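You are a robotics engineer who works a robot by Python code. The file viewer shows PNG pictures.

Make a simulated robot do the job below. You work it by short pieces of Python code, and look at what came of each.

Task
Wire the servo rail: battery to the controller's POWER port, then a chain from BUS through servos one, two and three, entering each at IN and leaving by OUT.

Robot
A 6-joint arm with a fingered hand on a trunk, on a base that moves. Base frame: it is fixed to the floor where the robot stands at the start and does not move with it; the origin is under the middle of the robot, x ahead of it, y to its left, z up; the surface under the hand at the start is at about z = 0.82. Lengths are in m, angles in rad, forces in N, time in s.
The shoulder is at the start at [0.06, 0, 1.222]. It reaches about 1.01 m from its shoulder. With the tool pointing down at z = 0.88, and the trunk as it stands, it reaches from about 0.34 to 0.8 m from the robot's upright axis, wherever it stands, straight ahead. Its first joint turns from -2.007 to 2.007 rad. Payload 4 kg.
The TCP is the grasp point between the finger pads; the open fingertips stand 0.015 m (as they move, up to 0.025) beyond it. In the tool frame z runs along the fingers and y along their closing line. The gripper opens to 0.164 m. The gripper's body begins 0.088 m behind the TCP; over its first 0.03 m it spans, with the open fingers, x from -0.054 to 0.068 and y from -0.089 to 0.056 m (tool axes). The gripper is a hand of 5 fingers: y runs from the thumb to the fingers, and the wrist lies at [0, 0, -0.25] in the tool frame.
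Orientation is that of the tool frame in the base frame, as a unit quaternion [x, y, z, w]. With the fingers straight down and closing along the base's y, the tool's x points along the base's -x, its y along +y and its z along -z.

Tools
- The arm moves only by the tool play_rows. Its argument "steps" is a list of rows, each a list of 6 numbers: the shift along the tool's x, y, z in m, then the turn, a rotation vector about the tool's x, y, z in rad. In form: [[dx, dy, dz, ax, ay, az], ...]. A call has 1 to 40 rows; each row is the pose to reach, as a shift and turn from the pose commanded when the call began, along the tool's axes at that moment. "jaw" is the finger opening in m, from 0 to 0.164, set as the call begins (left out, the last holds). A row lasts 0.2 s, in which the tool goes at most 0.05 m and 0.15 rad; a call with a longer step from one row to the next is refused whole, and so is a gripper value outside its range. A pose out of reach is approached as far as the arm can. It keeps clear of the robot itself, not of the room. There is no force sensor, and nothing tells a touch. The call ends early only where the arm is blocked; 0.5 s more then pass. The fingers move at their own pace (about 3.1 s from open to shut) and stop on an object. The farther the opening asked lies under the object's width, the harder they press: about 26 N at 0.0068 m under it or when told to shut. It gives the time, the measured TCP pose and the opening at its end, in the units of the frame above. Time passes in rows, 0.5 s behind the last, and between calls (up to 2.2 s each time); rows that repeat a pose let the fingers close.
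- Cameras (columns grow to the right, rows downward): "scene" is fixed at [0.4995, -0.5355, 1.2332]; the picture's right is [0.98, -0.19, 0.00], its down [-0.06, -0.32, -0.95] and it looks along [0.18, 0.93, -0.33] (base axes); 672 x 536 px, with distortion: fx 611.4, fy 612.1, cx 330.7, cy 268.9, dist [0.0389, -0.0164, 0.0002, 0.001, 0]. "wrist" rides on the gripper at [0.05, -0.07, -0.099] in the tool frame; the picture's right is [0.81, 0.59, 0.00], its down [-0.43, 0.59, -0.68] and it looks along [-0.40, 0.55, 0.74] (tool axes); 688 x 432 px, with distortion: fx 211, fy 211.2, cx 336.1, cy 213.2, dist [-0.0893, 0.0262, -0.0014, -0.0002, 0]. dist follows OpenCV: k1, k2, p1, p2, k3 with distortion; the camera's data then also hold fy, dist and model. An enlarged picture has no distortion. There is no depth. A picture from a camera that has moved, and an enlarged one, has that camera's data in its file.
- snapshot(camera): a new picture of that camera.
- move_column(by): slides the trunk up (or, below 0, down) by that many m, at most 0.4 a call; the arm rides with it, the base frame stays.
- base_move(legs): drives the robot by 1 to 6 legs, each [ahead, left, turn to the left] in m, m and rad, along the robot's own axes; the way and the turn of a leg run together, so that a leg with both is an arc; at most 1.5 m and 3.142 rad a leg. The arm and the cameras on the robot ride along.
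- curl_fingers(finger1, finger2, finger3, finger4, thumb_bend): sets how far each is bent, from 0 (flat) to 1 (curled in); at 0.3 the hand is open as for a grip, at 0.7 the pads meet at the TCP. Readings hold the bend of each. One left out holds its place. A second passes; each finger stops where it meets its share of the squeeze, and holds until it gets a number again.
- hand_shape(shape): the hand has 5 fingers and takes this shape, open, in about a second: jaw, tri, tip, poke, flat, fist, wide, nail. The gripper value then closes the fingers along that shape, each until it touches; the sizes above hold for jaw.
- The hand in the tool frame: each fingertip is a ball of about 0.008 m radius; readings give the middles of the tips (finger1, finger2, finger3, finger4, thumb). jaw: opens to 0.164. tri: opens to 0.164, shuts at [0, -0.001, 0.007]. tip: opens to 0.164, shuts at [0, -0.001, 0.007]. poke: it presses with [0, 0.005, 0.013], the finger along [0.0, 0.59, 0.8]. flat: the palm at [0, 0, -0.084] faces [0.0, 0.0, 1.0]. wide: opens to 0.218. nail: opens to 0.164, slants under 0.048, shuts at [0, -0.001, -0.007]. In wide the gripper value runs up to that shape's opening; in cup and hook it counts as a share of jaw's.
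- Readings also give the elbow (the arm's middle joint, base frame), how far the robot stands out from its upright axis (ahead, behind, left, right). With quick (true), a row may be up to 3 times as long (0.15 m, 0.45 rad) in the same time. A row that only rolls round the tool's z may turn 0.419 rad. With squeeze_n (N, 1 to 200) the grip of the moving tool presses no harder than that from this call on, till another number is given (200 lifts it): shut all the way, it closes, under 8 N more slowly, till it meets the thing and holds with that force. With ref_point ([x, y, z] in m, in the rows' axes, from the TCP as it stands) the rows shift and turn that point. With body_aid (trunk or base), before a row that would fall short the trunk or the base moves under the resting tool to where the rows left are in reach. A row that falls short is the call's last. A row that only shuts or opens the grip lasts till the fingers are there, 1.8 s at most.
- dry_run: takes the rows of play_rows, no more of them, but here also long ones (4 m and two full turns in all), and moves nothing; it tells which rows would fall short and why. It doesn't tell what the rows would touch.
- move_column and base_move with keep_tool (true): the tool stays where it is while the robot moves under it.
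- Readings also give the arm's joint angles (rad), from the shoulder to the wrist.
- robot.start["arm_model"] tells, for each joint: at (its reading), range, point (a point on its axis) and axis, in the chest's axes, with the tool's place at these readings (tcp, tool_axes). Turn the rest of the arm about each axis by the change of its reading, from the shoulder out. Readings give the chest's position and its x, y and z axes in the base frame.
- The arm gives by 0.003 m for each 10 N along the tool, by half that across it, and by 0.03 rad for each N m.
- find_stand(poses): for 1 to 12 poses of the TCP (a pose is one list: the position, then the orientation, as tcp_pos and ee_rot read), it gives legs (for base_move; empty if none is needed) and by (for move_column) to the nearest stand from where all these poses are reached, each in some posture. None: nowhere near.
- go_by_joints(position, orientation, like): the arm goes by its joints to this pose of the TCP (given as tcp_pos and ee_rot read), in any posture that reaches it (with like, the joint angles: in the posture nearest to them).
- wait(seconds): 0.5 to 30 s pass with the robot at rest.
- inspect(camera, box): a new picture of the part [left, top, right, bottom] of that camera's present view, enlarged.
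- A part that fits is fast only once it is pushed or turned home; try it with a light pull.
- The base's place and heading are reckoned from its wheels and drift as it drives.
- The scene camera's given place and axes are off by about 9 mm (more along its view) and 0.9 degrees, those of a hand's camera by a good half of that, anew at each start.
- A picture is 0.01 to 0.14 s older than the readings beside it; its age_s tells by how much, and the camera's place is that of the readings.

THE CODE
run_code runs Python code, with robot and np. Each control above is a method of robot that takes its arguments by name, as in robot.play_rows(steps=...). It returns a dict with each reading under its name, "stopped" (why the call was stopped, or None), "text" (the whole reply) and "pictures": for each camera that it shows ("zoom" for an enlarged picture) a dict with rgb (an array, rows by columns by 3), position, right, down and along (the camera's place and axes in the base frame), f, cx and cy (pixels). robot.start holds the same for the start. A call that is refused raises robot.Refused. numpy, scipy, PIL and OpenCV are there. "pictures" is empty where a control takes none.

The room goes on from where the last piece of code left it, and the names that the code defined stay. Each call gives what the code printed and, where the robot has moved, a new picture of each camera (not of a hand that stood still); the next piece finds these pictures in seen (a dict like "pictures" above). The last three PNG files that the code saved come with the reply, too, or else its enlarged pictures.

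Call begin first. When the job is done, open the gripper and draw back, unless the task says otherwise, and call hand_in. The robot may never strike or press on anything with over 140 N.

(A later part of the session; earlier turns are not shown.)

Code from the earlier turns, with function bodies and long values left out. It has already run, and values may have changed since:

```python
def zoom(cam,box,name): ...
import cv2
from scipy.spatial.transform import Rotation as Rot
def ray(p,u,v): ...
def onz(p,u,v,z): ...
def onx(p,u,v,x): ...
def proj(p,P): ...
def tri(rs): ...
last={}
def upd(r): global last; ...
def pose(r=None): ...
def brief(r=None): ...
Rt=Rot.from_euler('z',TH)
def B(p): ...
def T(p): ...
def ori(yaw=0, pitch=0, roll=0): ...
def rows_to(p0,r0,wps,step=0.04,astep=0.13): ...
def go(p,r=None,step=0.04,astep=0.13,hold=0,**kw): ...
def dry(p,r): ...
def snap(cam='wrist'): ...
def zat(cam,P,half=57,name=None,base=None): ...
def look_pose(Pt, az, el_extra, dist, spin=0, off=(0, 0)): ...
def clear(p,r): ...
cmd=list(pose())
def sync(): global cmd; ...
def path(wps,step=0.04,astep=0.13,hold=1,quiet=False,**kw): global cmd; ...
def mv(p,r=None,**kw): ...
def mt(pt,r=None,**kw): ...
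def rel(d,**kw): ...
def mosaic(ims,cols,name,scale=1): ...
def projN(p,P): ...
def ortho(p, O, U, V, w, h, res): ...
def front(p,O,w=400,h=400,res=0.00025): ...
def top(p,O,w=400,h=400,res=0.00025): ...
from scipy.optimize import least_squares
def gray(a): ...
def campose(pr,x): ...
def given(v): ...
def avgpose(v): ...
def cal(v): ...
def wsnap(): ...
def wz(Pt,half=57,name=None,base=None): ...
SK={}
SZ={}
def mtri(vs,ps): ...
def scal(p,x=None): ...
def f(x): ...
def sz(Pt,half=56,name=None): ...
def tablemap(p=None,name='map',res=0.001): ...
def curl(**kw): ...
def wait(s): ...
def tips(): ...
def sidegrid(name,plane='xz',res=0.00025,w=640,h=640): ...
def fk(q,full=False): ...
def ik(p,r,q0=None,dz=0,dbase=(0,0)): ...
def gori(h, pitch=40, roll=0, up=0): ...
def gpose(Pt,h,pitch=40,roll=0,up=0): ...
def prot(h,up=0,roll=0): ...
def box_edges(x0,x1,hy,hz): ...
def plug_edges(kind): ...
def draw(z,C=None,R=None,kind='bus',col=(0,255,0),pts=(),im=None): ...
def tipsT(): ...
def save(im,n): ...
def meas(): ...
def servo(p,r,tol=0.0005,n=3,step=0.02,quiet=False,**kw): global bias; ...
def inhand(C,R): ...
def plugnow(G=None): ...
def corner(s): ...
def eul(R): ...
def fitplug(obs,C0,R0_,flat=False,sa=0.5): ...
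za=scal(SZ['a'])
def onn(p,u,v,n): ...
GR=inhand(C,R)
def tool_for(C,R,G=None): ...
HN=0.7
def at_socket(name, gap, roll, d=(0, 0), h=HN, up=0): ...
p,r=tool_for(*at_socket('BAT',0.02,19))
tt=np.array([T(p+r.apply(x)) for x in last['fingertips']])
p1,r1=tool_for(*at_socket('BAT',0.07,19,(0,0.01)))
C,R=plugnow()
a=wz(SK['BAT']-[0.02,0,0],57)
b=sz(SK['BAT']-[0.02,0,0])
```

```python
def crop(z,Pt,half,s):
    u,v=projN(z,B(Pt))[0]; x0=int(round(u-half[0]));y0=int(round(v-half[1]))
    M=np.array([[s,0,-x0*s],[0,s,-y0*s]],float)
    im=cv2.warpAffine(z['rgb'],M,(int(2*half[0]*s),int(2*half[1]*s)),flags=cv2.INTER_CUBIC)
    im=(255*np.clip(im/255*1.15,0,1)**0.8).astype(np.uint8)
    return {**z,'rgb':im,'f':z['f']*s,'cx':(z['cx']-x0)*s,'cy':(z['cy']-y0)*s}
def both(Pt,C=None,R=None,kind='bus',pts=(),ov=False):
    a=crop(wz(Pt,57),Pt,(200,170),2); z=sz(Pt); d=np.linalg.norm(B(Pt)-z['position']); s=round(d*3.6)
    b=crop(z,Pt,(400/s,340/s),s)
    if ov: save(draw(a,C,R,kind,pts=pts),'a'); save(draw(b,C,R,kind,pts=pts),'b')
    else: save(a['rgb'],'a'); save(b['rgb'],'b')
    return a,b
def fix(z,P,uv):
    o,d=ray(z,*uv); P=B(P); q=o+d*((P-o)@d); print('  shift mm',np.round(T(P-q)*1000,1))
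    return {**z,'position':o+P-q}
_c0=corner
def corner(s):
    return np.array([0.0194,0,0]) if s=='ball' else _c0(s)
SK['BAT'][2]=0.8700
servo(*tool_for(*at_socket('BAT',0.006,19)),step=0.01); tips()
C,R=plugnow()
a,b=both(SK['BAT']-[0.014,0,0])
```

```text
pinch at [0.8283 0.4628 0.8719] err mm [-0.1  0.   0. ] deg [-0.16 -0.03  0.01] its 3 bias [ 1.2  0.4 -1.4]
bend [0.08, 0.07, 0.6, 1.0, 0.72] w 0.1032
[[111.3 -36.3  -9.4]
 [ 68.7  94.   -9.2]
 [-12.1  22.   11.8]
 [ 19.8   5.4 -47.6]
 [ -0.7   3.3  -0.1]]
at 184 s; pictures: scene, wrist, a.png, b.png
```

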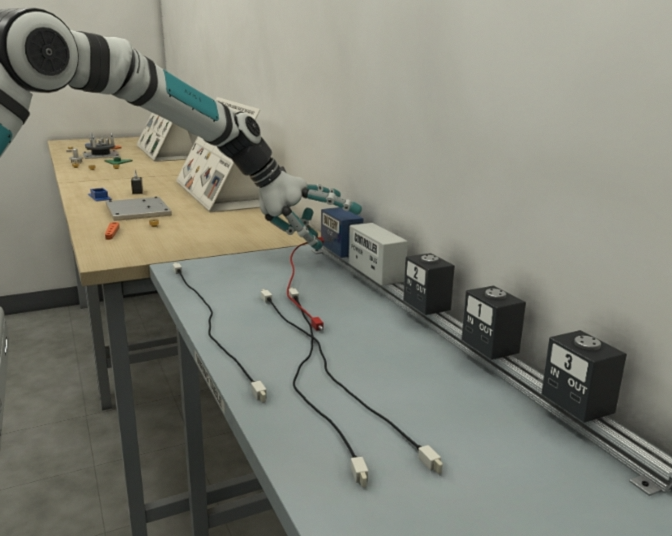

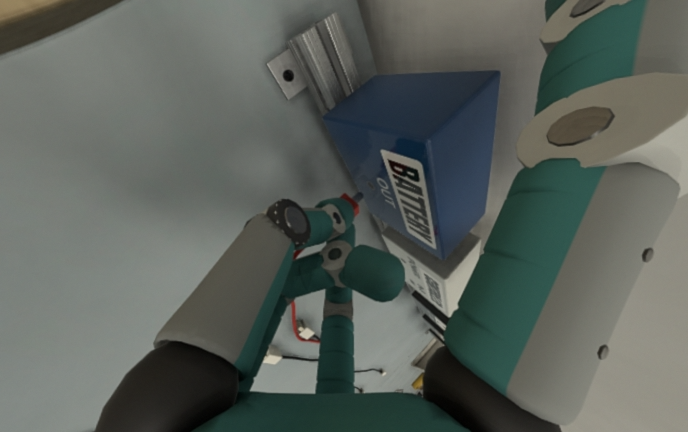

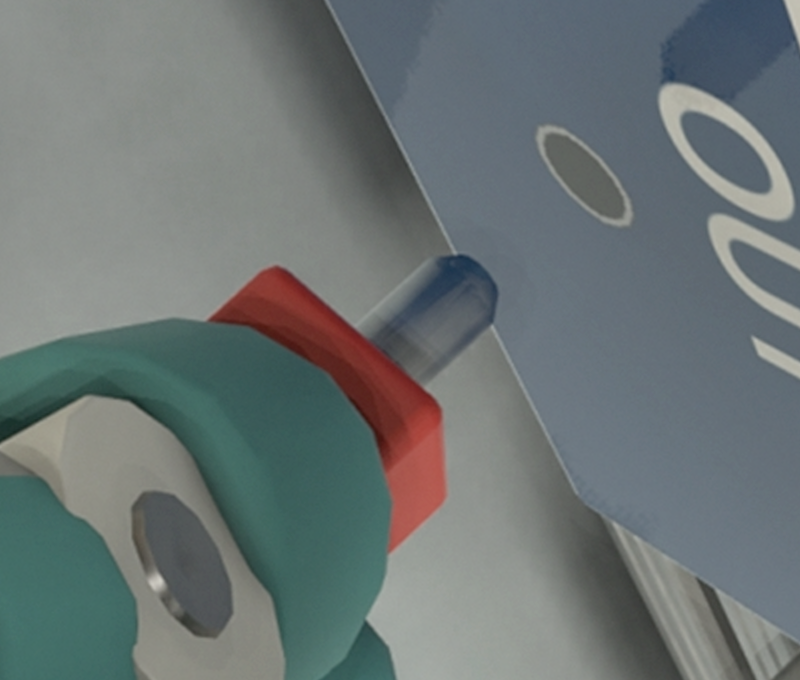

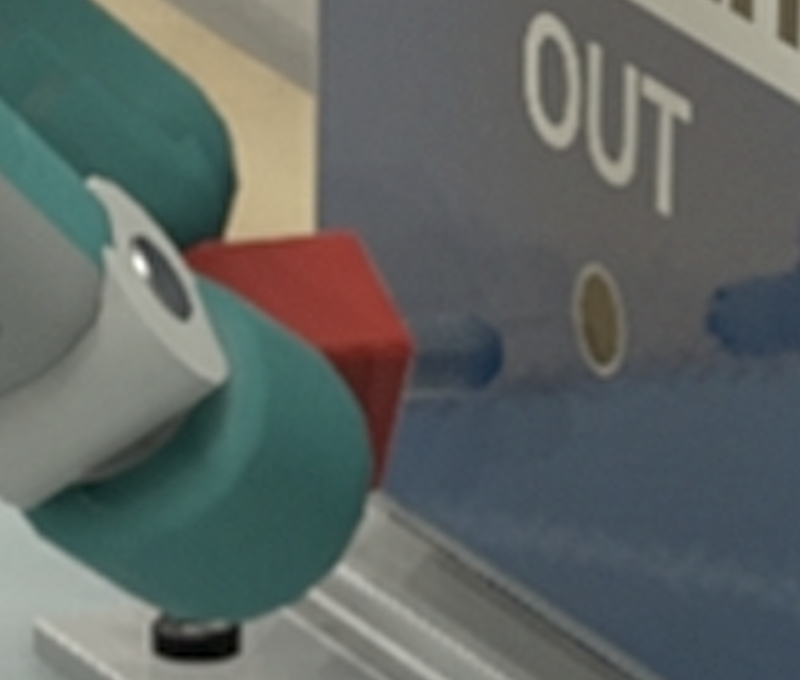

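```python
def fitplug(obs,C0,R0_,flat=False,sa=0.3):
    def mk(x): return C0+x[:3],R0_*Rot.from_rotvec(x[3:])
    def f(x):
        C,R=mk(x);o=[]
        for z,d in obs:
            k_=np.linalg.norm(B(C)-z['position'])/z['f']/0.0003
            for k,uv in d.items():
                k=k.rstrip('0123456789')
                if k[0]=='e' or k=='ax':
                    A,Bq=(corner('F'+k[1:]),corner('R'+k[1:])) if k[0]=='e' else (corner('tip'),corner('rel'))
                    u=projN(z,Rt.apply(np.array([C+R.apply(A),C+R.apply(Bq)]))); t=u[1]-u[0];t/=np.linalg.norm(t)
                    e=np.array(uv)-u[0]; o.append((e[0]*t[1]-e[1]*t[0])*k_*1.5)
                else: o+=list((projN(z,B(C+R.apply(corner(k))))[0]-uv)*k_)
        f.n=len(o)
        o+=list(x[:3]/0.02)+list(x[3:]/sa)
        if flat: o+=[(C[2]-0.8266)/0.0002,R.apply([1,0,0])[2]/0.005,(R.apply([0,1,0])[2]*R.apply([0,0,1])[2])/0.005]
        return np.array(o)
    s=least_squares(f,np.zeros(6),x_scale=[.001]*3+[.05]*3); C,R=mk(s.x)
    print('plug',C,'h,up,roll',eul(R),'rms mm',round(float(np.sqrt(np.mean(s.fun[:f.n]**2))*0.3),2))
    return C,R
def tiprel(C,R,name):
    d=prot(HN).inv().apply(C+R.apply([0.022,0,0])-SK[name])*1000; print('  tip rel socket (in, left, up) mm',np.round(d,1)); return d
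a2=fix(a,SK['BAT'],(585,175)); b2=fix(b,SK['BAT'],(599,319))
C,R=fitplug([(a2,dict(ball=(453,298),FBL=(273,262),FTL=(443,407),FTR=(447,497),eBL=(210,318),eTR=(390,551),eTL=(385,460),ax=(390,356))),(b2,dict(ball=(468,350),FTL=(355,229),FTR=(415,345),FBR=(380,490),eTL=(200,243),eTR=(330,352)))],C,R)
tiprel(C,R,'BAT')
save(draw(a2,C,R,'red'),'a'); save(draw(b2,C,R,'red'),'b')
```

```text
shift mm [-0.9 -0.1 -0.4]
  shift mm [-0.6  0.3  0.1]
plug [0.8313 0.451  0.8695] h,up,roll [-0.9 -0.7 24. ] rms mm 0.17
  tip rel socket (in, left, up) mm [-7.9 -0.9 -0.8]
at 184 s; pictures: a.png, b.png
```

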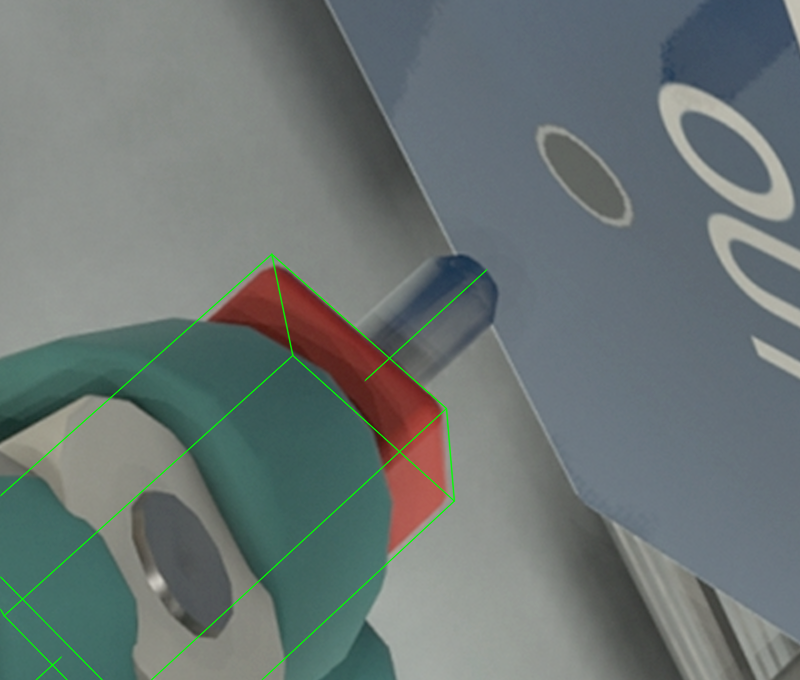

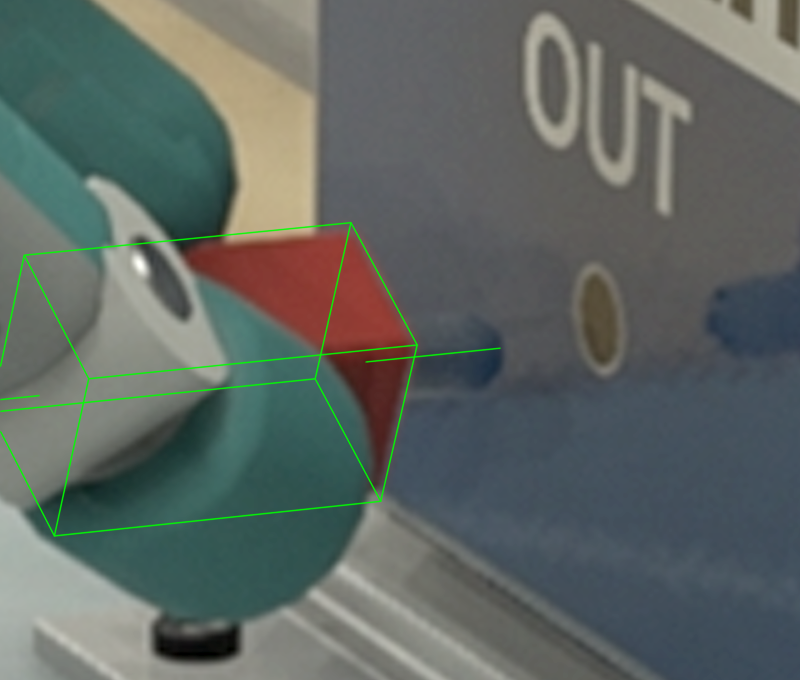

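```python
def shiftplug(C,R,C2,R2,**kw):
    # apply to the commanded pose the rigid motion that takes the plug from (C,R) to (C2,R2)
    D=Rt*R2*R.inv()*Rt.inv()
    return mv(B(C2)+D.apply(cmd[0]-B(C)),D*cmd[1],**kw)
AX=prot(HN).apply([1,0,0])
C2,R2=at_socket('BAT',0.003,24)
shiftplug(C,R,C2,R2,step=0.003,hold=2)
GR=inhand(C2,R2)
rel(AX*0.007,step=0.0015,hold=2); tips()
C,R=plugnow(); tiprel(C,R,'BAT')
a,b=both(SK['BAT']-[0.01,0,0],C,R,'red',ov=True)
```

```text
at [0.8311 0.4626 0.8807] err mm [-0.3 -0.2 -1.5] deg [ 0.17  0.08 -0.38] w 0.1032
  at [0.8384 0.4637 0.8802] err mm [-0.   0.8 -2. ] deg [ 0.07  0.19 -0.42] w 0.1033
bend [0.08, 0.07, 0.6, 1.0, 0.72] w 0.1033
[[111.3 -36.3  -9.4]
 [ 68.7  94.   -9.2]
 [-12.1  22.   11.8]
 [ 19.8   5.4 -47.6]
 [ -0.7   3.3  -0.1]]
  tip rel socket (in, left, up) mm [3.5 0.5 0.5]
at 187 s; pictures: scene, wrist, a.png, b.png
```

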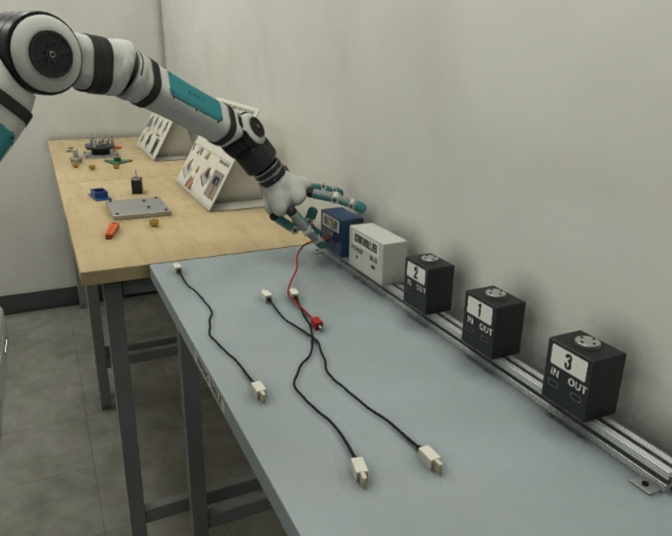

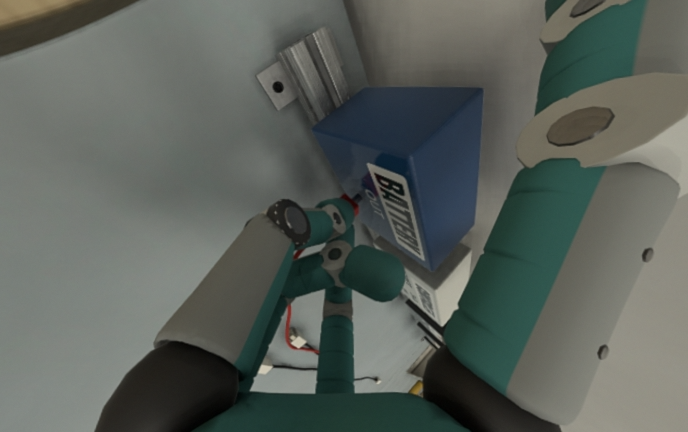

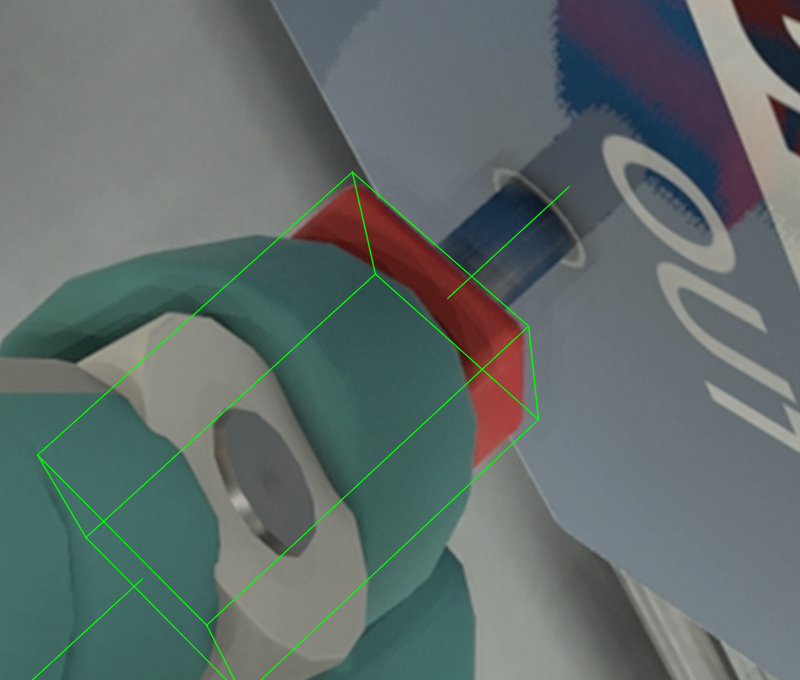

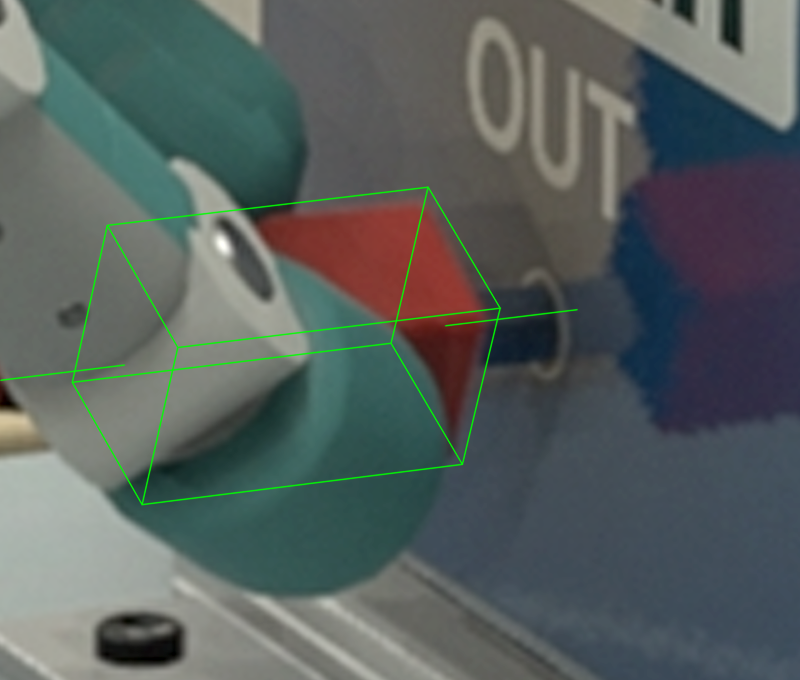

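```python
print(tipsT()[:2])
for k in range(2):
    rel(AX*0.0038,step=0.0013,hold=2); C,R=plugnow(); tiprel(C,R,'BAT')
tips(); print(tipsT()[:2])
a,b=both(SK['BAT']-[0.01,0,0])
```

```text
[[0.9167 0.5246 0.9431]
 [0.9009 0.3884 0.944 ]]
  at [0.8397 0.4638 0.8804] err mm [-2.6  0.9 -1.8] deg [ 0.1   0.18 -0.52] w 0.1033
  tip rel socket (in, left, up) mm [5.1 0.6 0.2]
  at [0.8445 0.4634 0.8819] err mm [-1.5  0.4 -0.3] deg [ 0.1   0.18 -0.52] w 0.1031
  tip rel socket (in, left, up) mm [9.9 0.4 2.1]
bend [0.08, 0.07, 0.59, 1.0, 0.73] w 0.1031
[[111.3 -36.3  -9.4]
 [ 68.7  94.   -9.2]
 [-16.2  18.8  11.7]
 [ 19.8   5.4 -47.6]
 [ -0.2   4.8  -0.4]]
[[0.9229 0.5241 0.9448]
 [0.9068 0.3879 0.9456]]
at 189 s; pictures: scene, wrist, a.png, b.png
```

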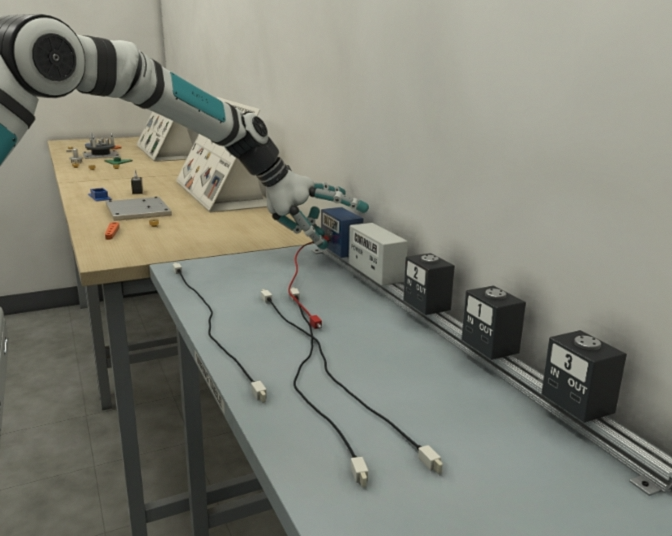

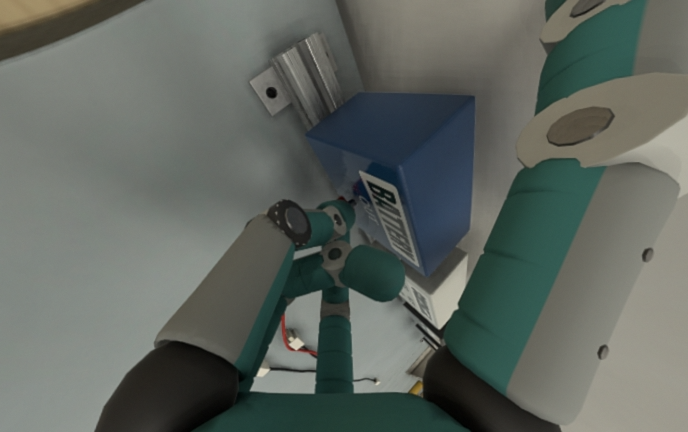

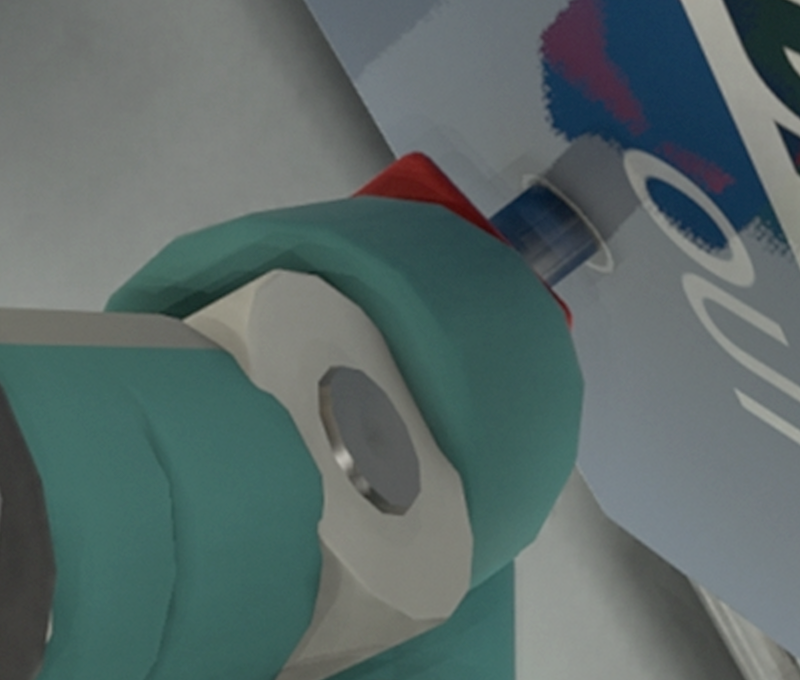

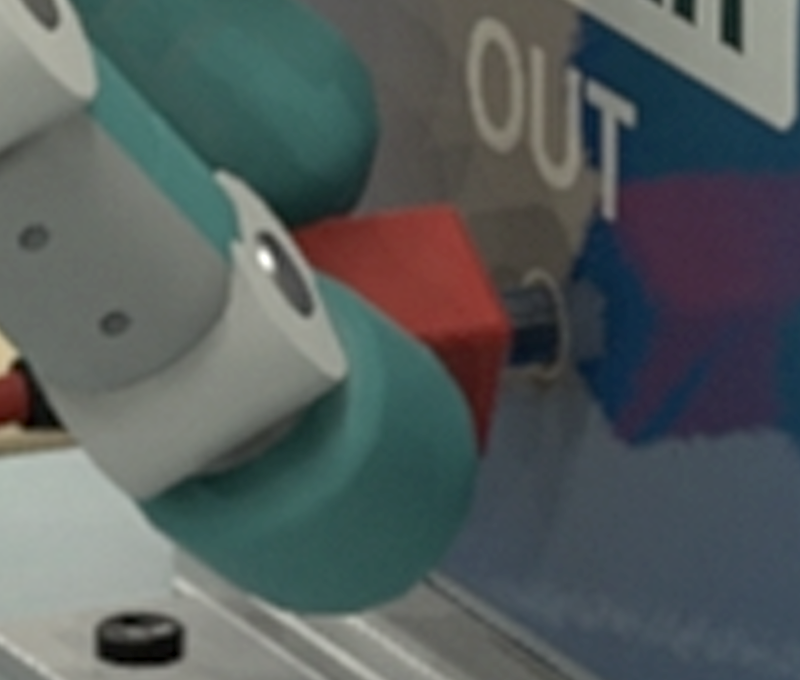

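```python
a2=fix(a,SK['BAT'],(567,222)); b2=fix(b,SK['BAT'],(545,325))
C,R=fitplug([(a2,dict(FBL=(417,149),FTL=(576,320),eBL=(355,197),ax=(530,247))),(b2,dict(FTL=(455,204),FTR=(511,325),FBR=(483,458),eTL=(300,230),eTR=(425,338),rel=(28,397),ax=(530,325)))],C,R)
tiprel(C,R,'BAT'); print(R.inv().apply(tipsT()[[2,4]]-C)*1000)
save(draw(a2,C,R,'red'),'a'); save(draw(b2,C,R,'red'),'b')
```

```text
shift mm [-2.   0.6 -1.4]
  shift mm [-0.7  0.4  0.1]
plug [0.8438 0.4524 0.8694] h,up,roll [-1.3  2.2 27.7] rms mm 0.37
  tip rel socket (in, left, up) mm [4.6 0.2 0.3]
[[ -2.6753 -11.6256   3.4268]
 [  1.3125  11.8398   9.0733]]
at 189 s; pictures: a.png, b.png
```

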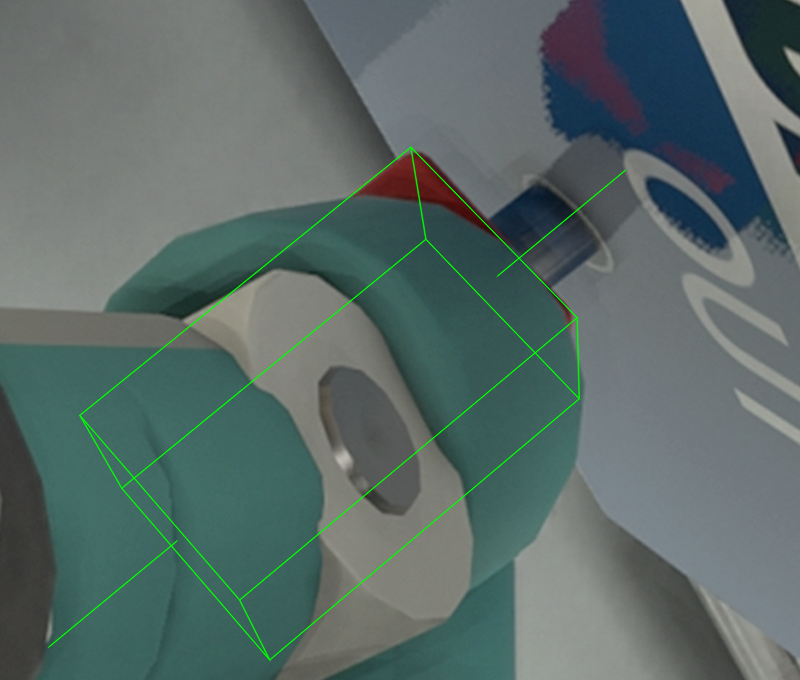

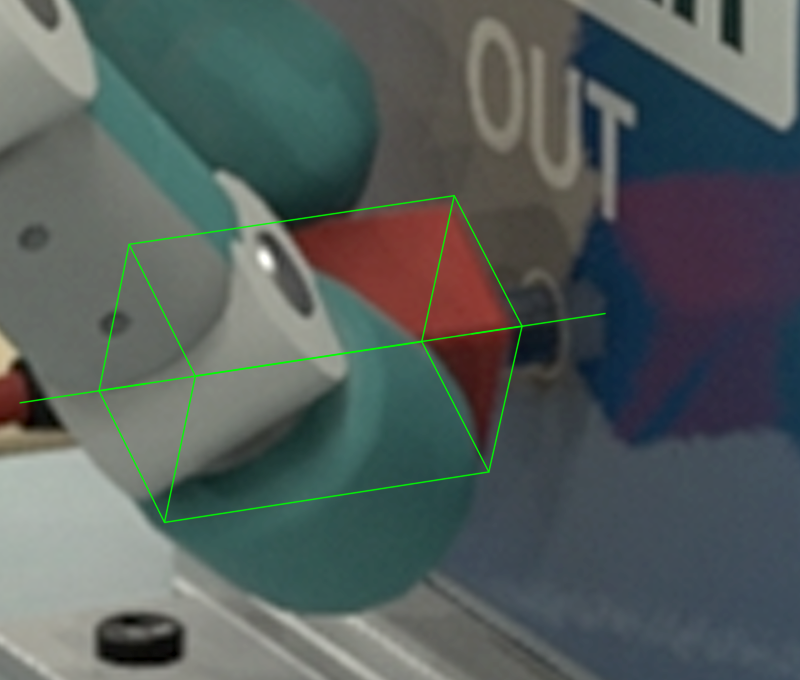

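```python
rel(-AX*0.003,step=0.0015,hold=2)
curl(thumb_bend=0.62,finger3=0.52); wait(0.5); tips()
rel([-0.012,-0.004,0.016],step=0.005,hold=2)
a,b=both(SK['BAT']-[0.02,0,0])
```

```text
at [0.8431 0.4636 0.8808] err mm [ 0.1  0.7 -1.4] deg [ 0.28  0.19 -0.35] w 0.1031
bend [0.08, 0.07, 0.52, 1.0, 0.62] w 0.0971
[[111.3 -36.3  -9.4]
 [ 68.7  94.   -9.2]
 [-26.5  36.    6.9]
 [ 19.8   5.4 -47.6]
 [ -0.8 -23.6   6.1]]
  at [0.8312 0.4592 0.8975] err mm [ 0.2  0.2 -0.7] deg [ 0.05  0.05 -0.39] w 0.0971
at 194 s; pictures: scene, wrist, a.png, b.png
```

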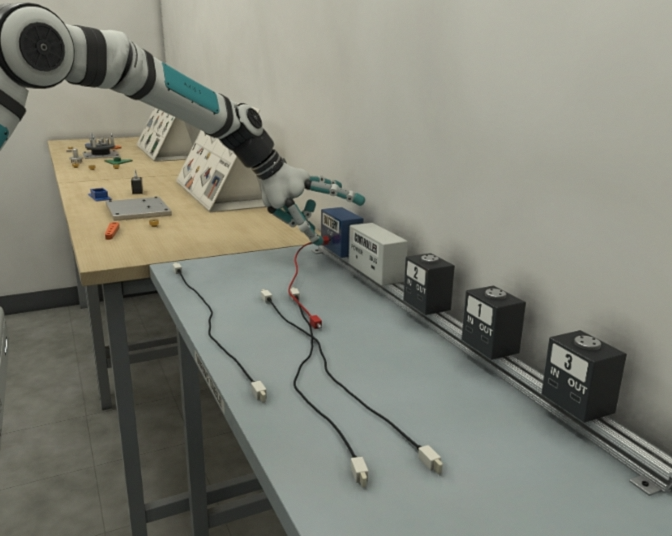

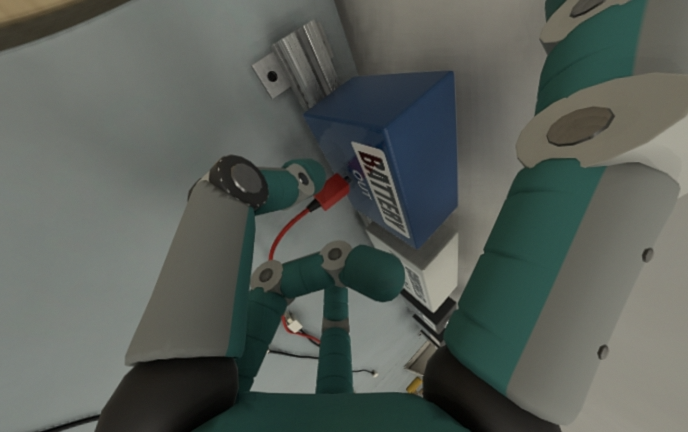

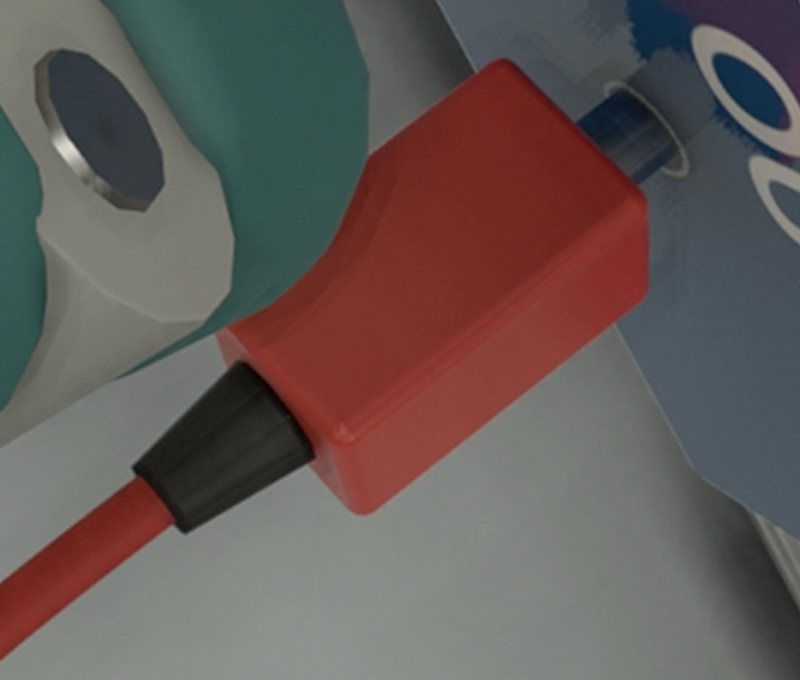

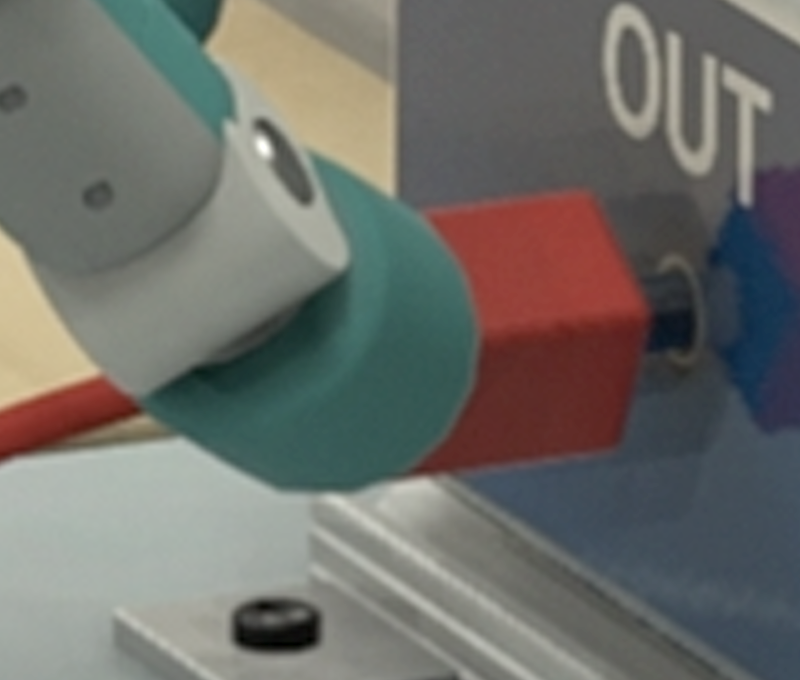

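```python
def thumb_to(Pt,step=0.006,hold=2,**kw):
    d=np.array(Pt)-tipsT()[4]; return rel(d,step=step,hold=hold,**kw)
print(tipsT()[4])
thumb_to([0.816,0.470,0.890]); thumb_to([0.816,0.4555,0.890]); thumb_to([0.817,0.4555,0.8815]); print(tipsT())
rel(AX*0.005,step=0.0015,hold=2); print(tipsT()[4],last['fingertips'][4])
rel(AX*0.003,step=0.0015,hold=2); print(tipsT()[4],last['fingertips'][4])
a,b=both(SK['BAT']-[0.02,0,0])
```

```text
[0.8309 0.4815 0.8876]
  at [0.8166 0.4474 0.9013] err mm [ 0.5 -0.1  0.7] deg [ 0.13  0.06 -0.25] w 0.0971
  at [0.8166 0.4339 0.8986] err mm [ 0.7  0.6 -0.5] deg [ 0.17  0.08 -0.38] w 0.0971
  at [0.8164 0.4333 0.8917] err mm [-0.3  0.8 -0.1] deg [ 0.13  0.06 -0.25] w 0.0971
[[0.8944 0.4944 0.9548]
 [0.8789 0.3582 0.9555]
 [0.8044 0.3919 0.8781]
 [0.8049 0.436  0.9422]
 [0.816  0.4556 0.8818]]
  at [0.8209 0.434  0.8911] err mm [-0.7  1.3 -0.7] deg [ 0.17  0.19 -0.38] w 0.0971
[0.8206 0.4563 0.8813] [-0.0008, -0.0236, 0.0061]
  at [0.8244 0.4326 0.8899] err mm [-0.2 -0.  -1.9] deg [ 0.17  0.19 -0.38] w 0.0971
[0.8241 0.4549 0.8801] [-0.0008, -0.0236, 0.0061]
at 200 s; pictures: scene, wrist, a.png, b.png
```

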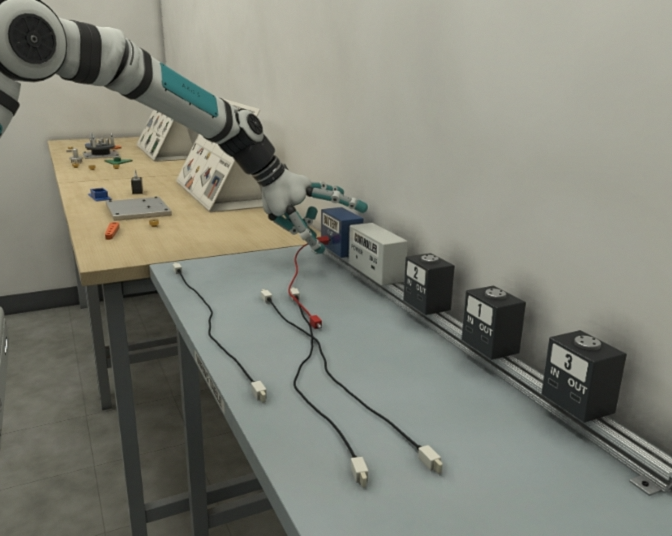

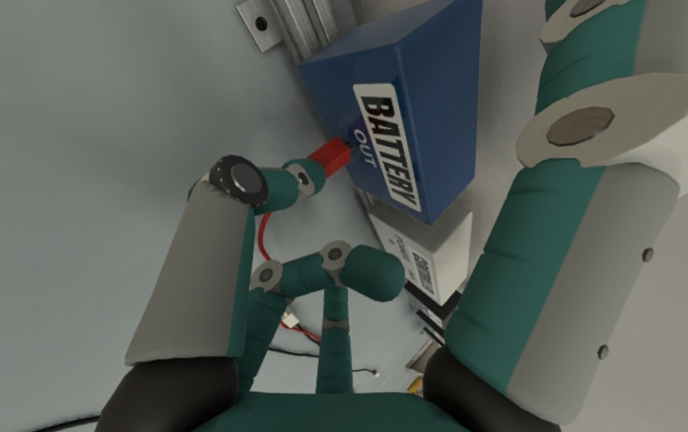

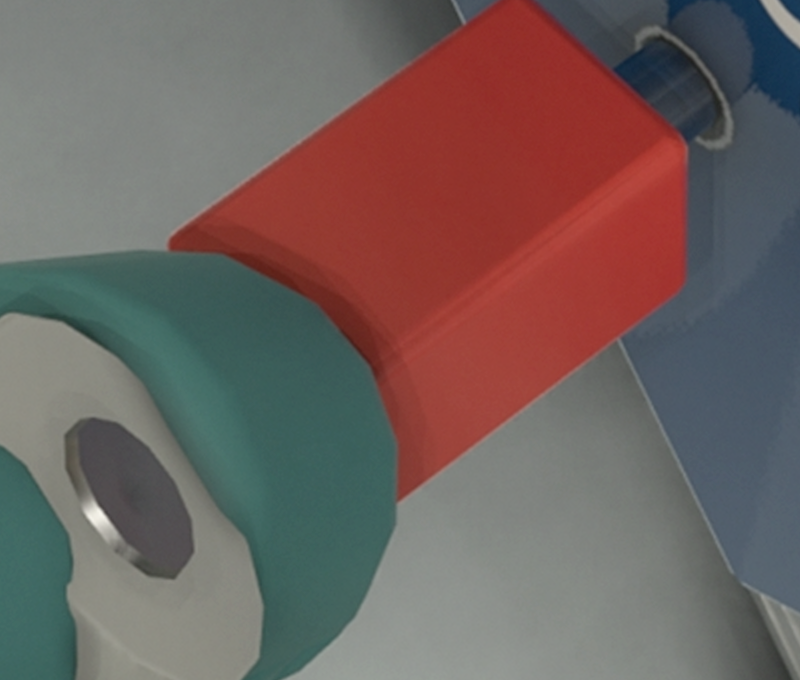

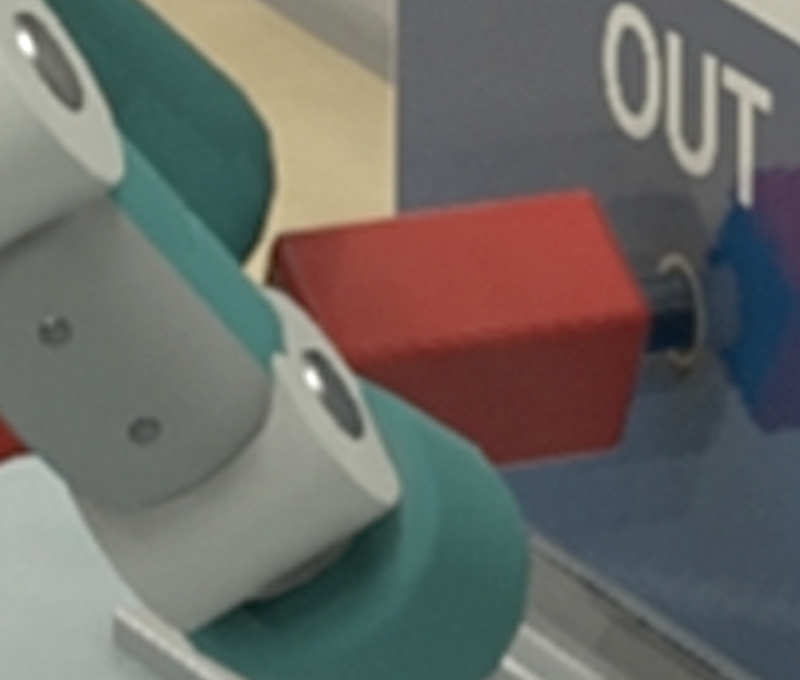

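```python
ims=[]
for k in range(3):
    rel(AX*0.0025,step=0.00125,hold=2); print(tipsT()[4],last['fingertips'][4])
    a,b=both(SK['BAT']-[0.014,0,0]); ims+= [a['rgb'],b['rgb']]
mosaic(ims,2,'m',0.55)
import os; os.remove('a.png'); os.remove('b.png')
```

```text
at [0.8262 0.4327 0.891 ] err mm [-1.   0.  -0.8] deg [ 0.25  0.2  -0.24] w 0.0974
[0.8264 0.4549 0.8814] [-0.0002, -0.0233, 0.0063]
  at [0.8276 0.4341 0.892 ] err mm [-2.1  1.4  0.2] deg [ 0.2   0.18 -0.11] w 0.0979
[0.8284 0.4572 0.8816] [0.0001, -0.0242, 0.0073]
  at [0.8318 0.4329 0.8913] err mm [-0.4  0.1 -0.5] deg [ 0.27  0.04 -0.32] w 0.097
[0.8326 0.4628 0.8799] [0.0009, -0.0311, 0.0075]
at 204 s; pictures: scene, wrist, m.png
```

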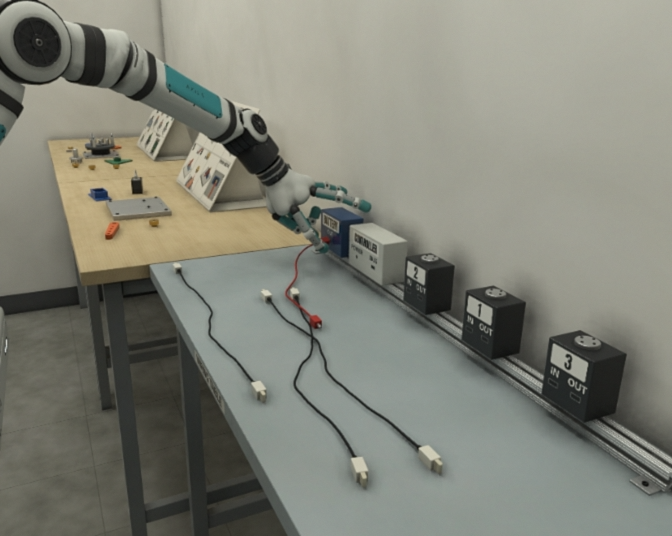

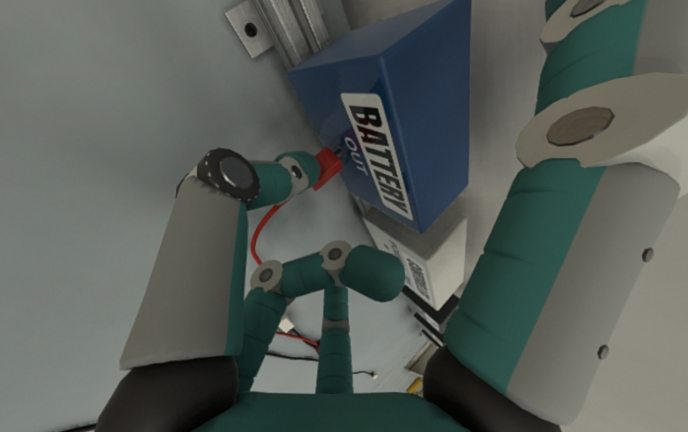

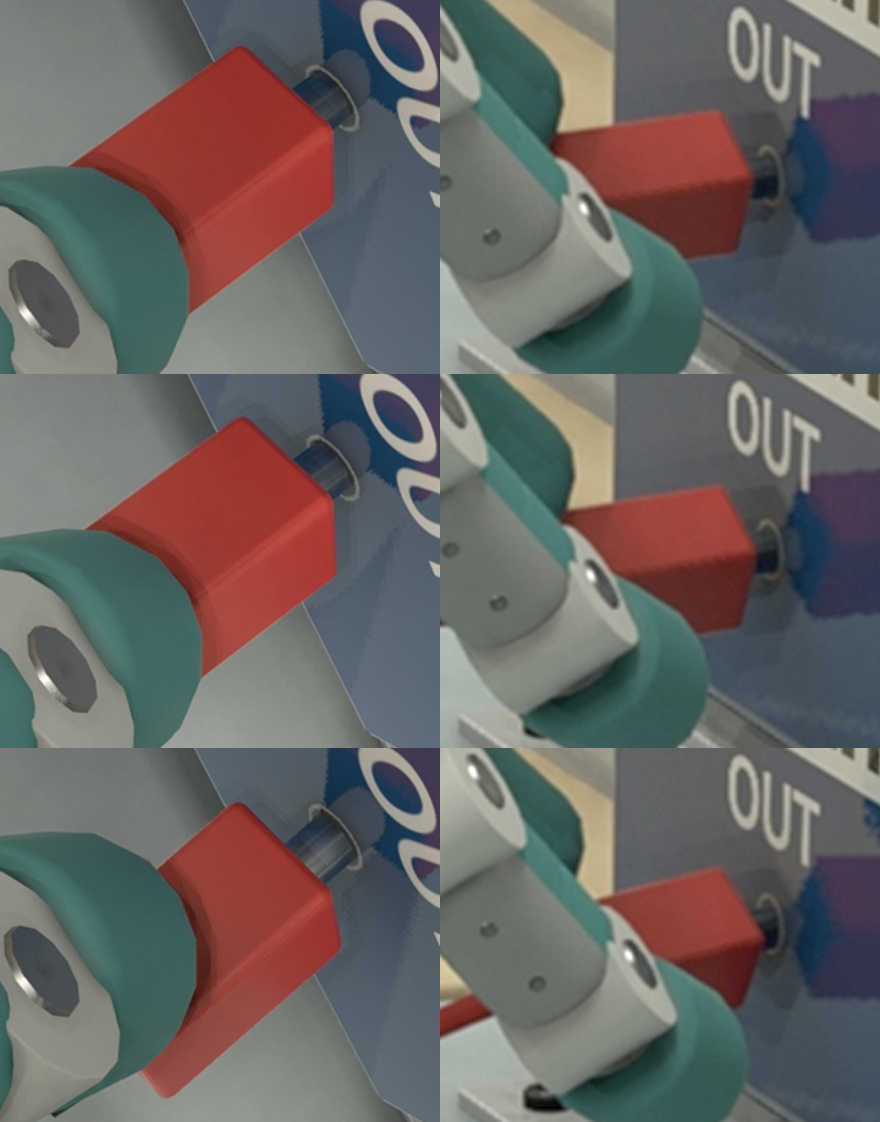

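```python
rel([-0.002,0.006,0.003],step=0.002,hold=1)
rel([-0.008,0.012,0.008],step=0.004,hold=2); tips()
a,b=both(SK['BAT']-[0.018,0,0])
```

```text
at [0.8293 0.4382 0.8945] err mm [-0.9 -0.5 -0.3] deg [ 0.09  0.03 -0.5 ] w 0.0976
  at [0.8232 0.4509 0.9019] err mm [ 1.   0.2 -0.9] deg [ 0.09  0.03 -0.5 ] w 0.0976
bend [0.08, 0.07, 0.52, 1.0, 0.62] w 0.0976
[[111.3 -36.3  -9.4]
 [ 68.7  94.   -9.2]
 [-26.5  36.    6.9]
 [ 19.8   5.4 -47.6]
 [  0.1 -23.6   7.4]]
at 207 s; pictures: scene, wrist, a.png, b.png
```

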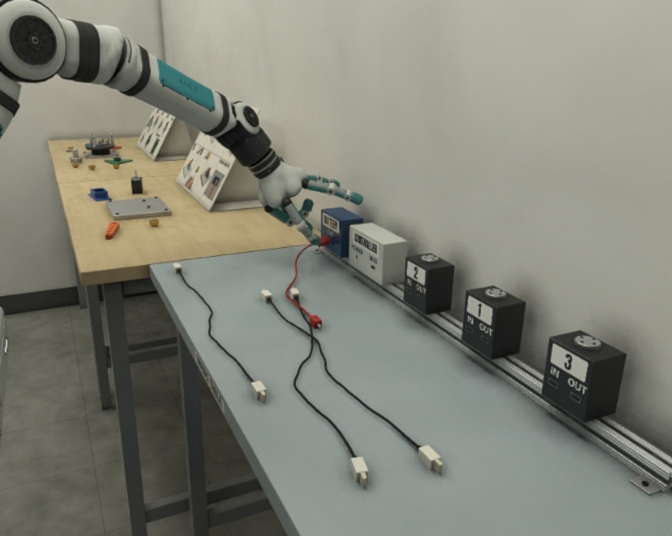

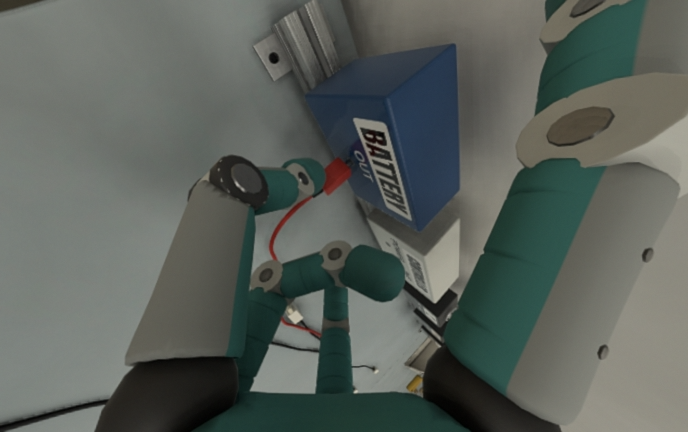

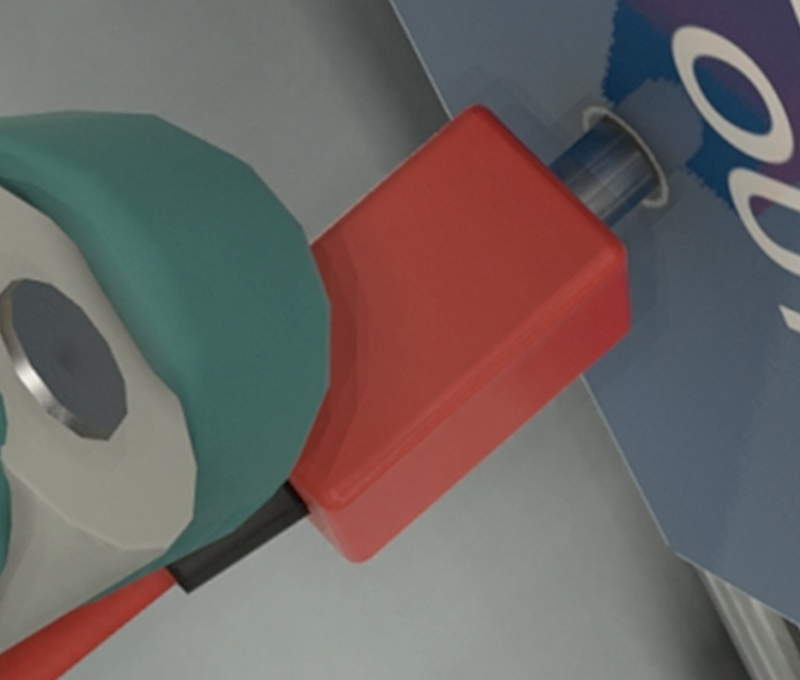

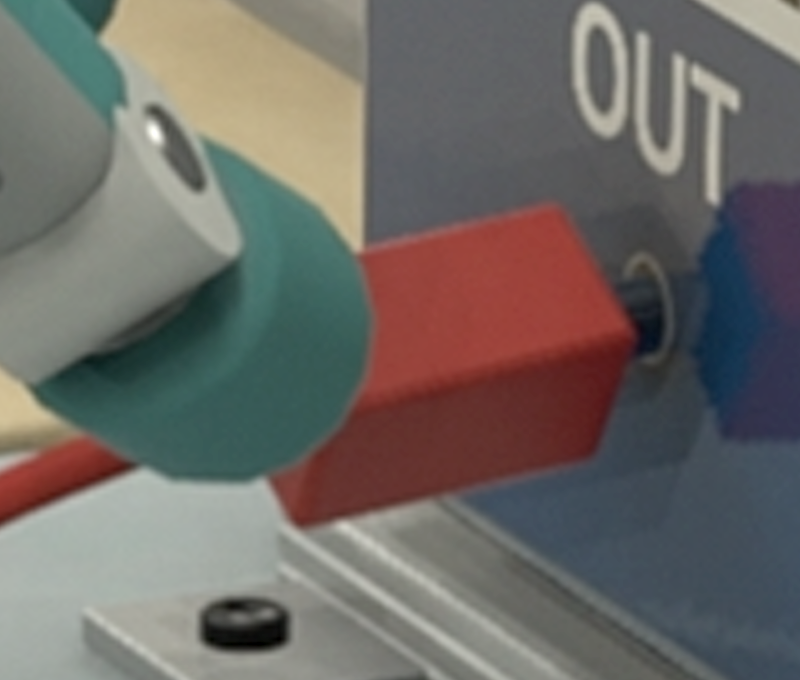

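```python
a2=fix(a,SK['BAT'],(625,156)); b2=fix(b,SK['BAT'],(649,308))
C,R=fitplug([(a2,dict(FBL=(478,102),FTL=(625,250),FTR=(632,325),RTL=(333,505),RTR=(358,565),eBL=(312,246),rel=(165,555))),(b2,dict(FTL=(558,202),FTR=(636,330),FBR=(595,457),RBR=(300,530),eTL=(362,254),eTR=(360,408)))],C,R)
tiprel(C,R,'BAT')
save(draw(a2,C,R,'red'),'a'); save(draw(b2,C,R,'red'),'b')
```

```text
shift mm [-0.8  0.1 -0.5]
  shift mm [-0.7  0.3 -0. ]
plug [0.8439 0.4501 0.8682] h,up,roll [ 4.8  5.7 34.3] rms mm 0.37
  tip rel socket (in, left, up) mm [4.6 0.2 0.4]
at 207 s; pictures: a.png, b.png
```

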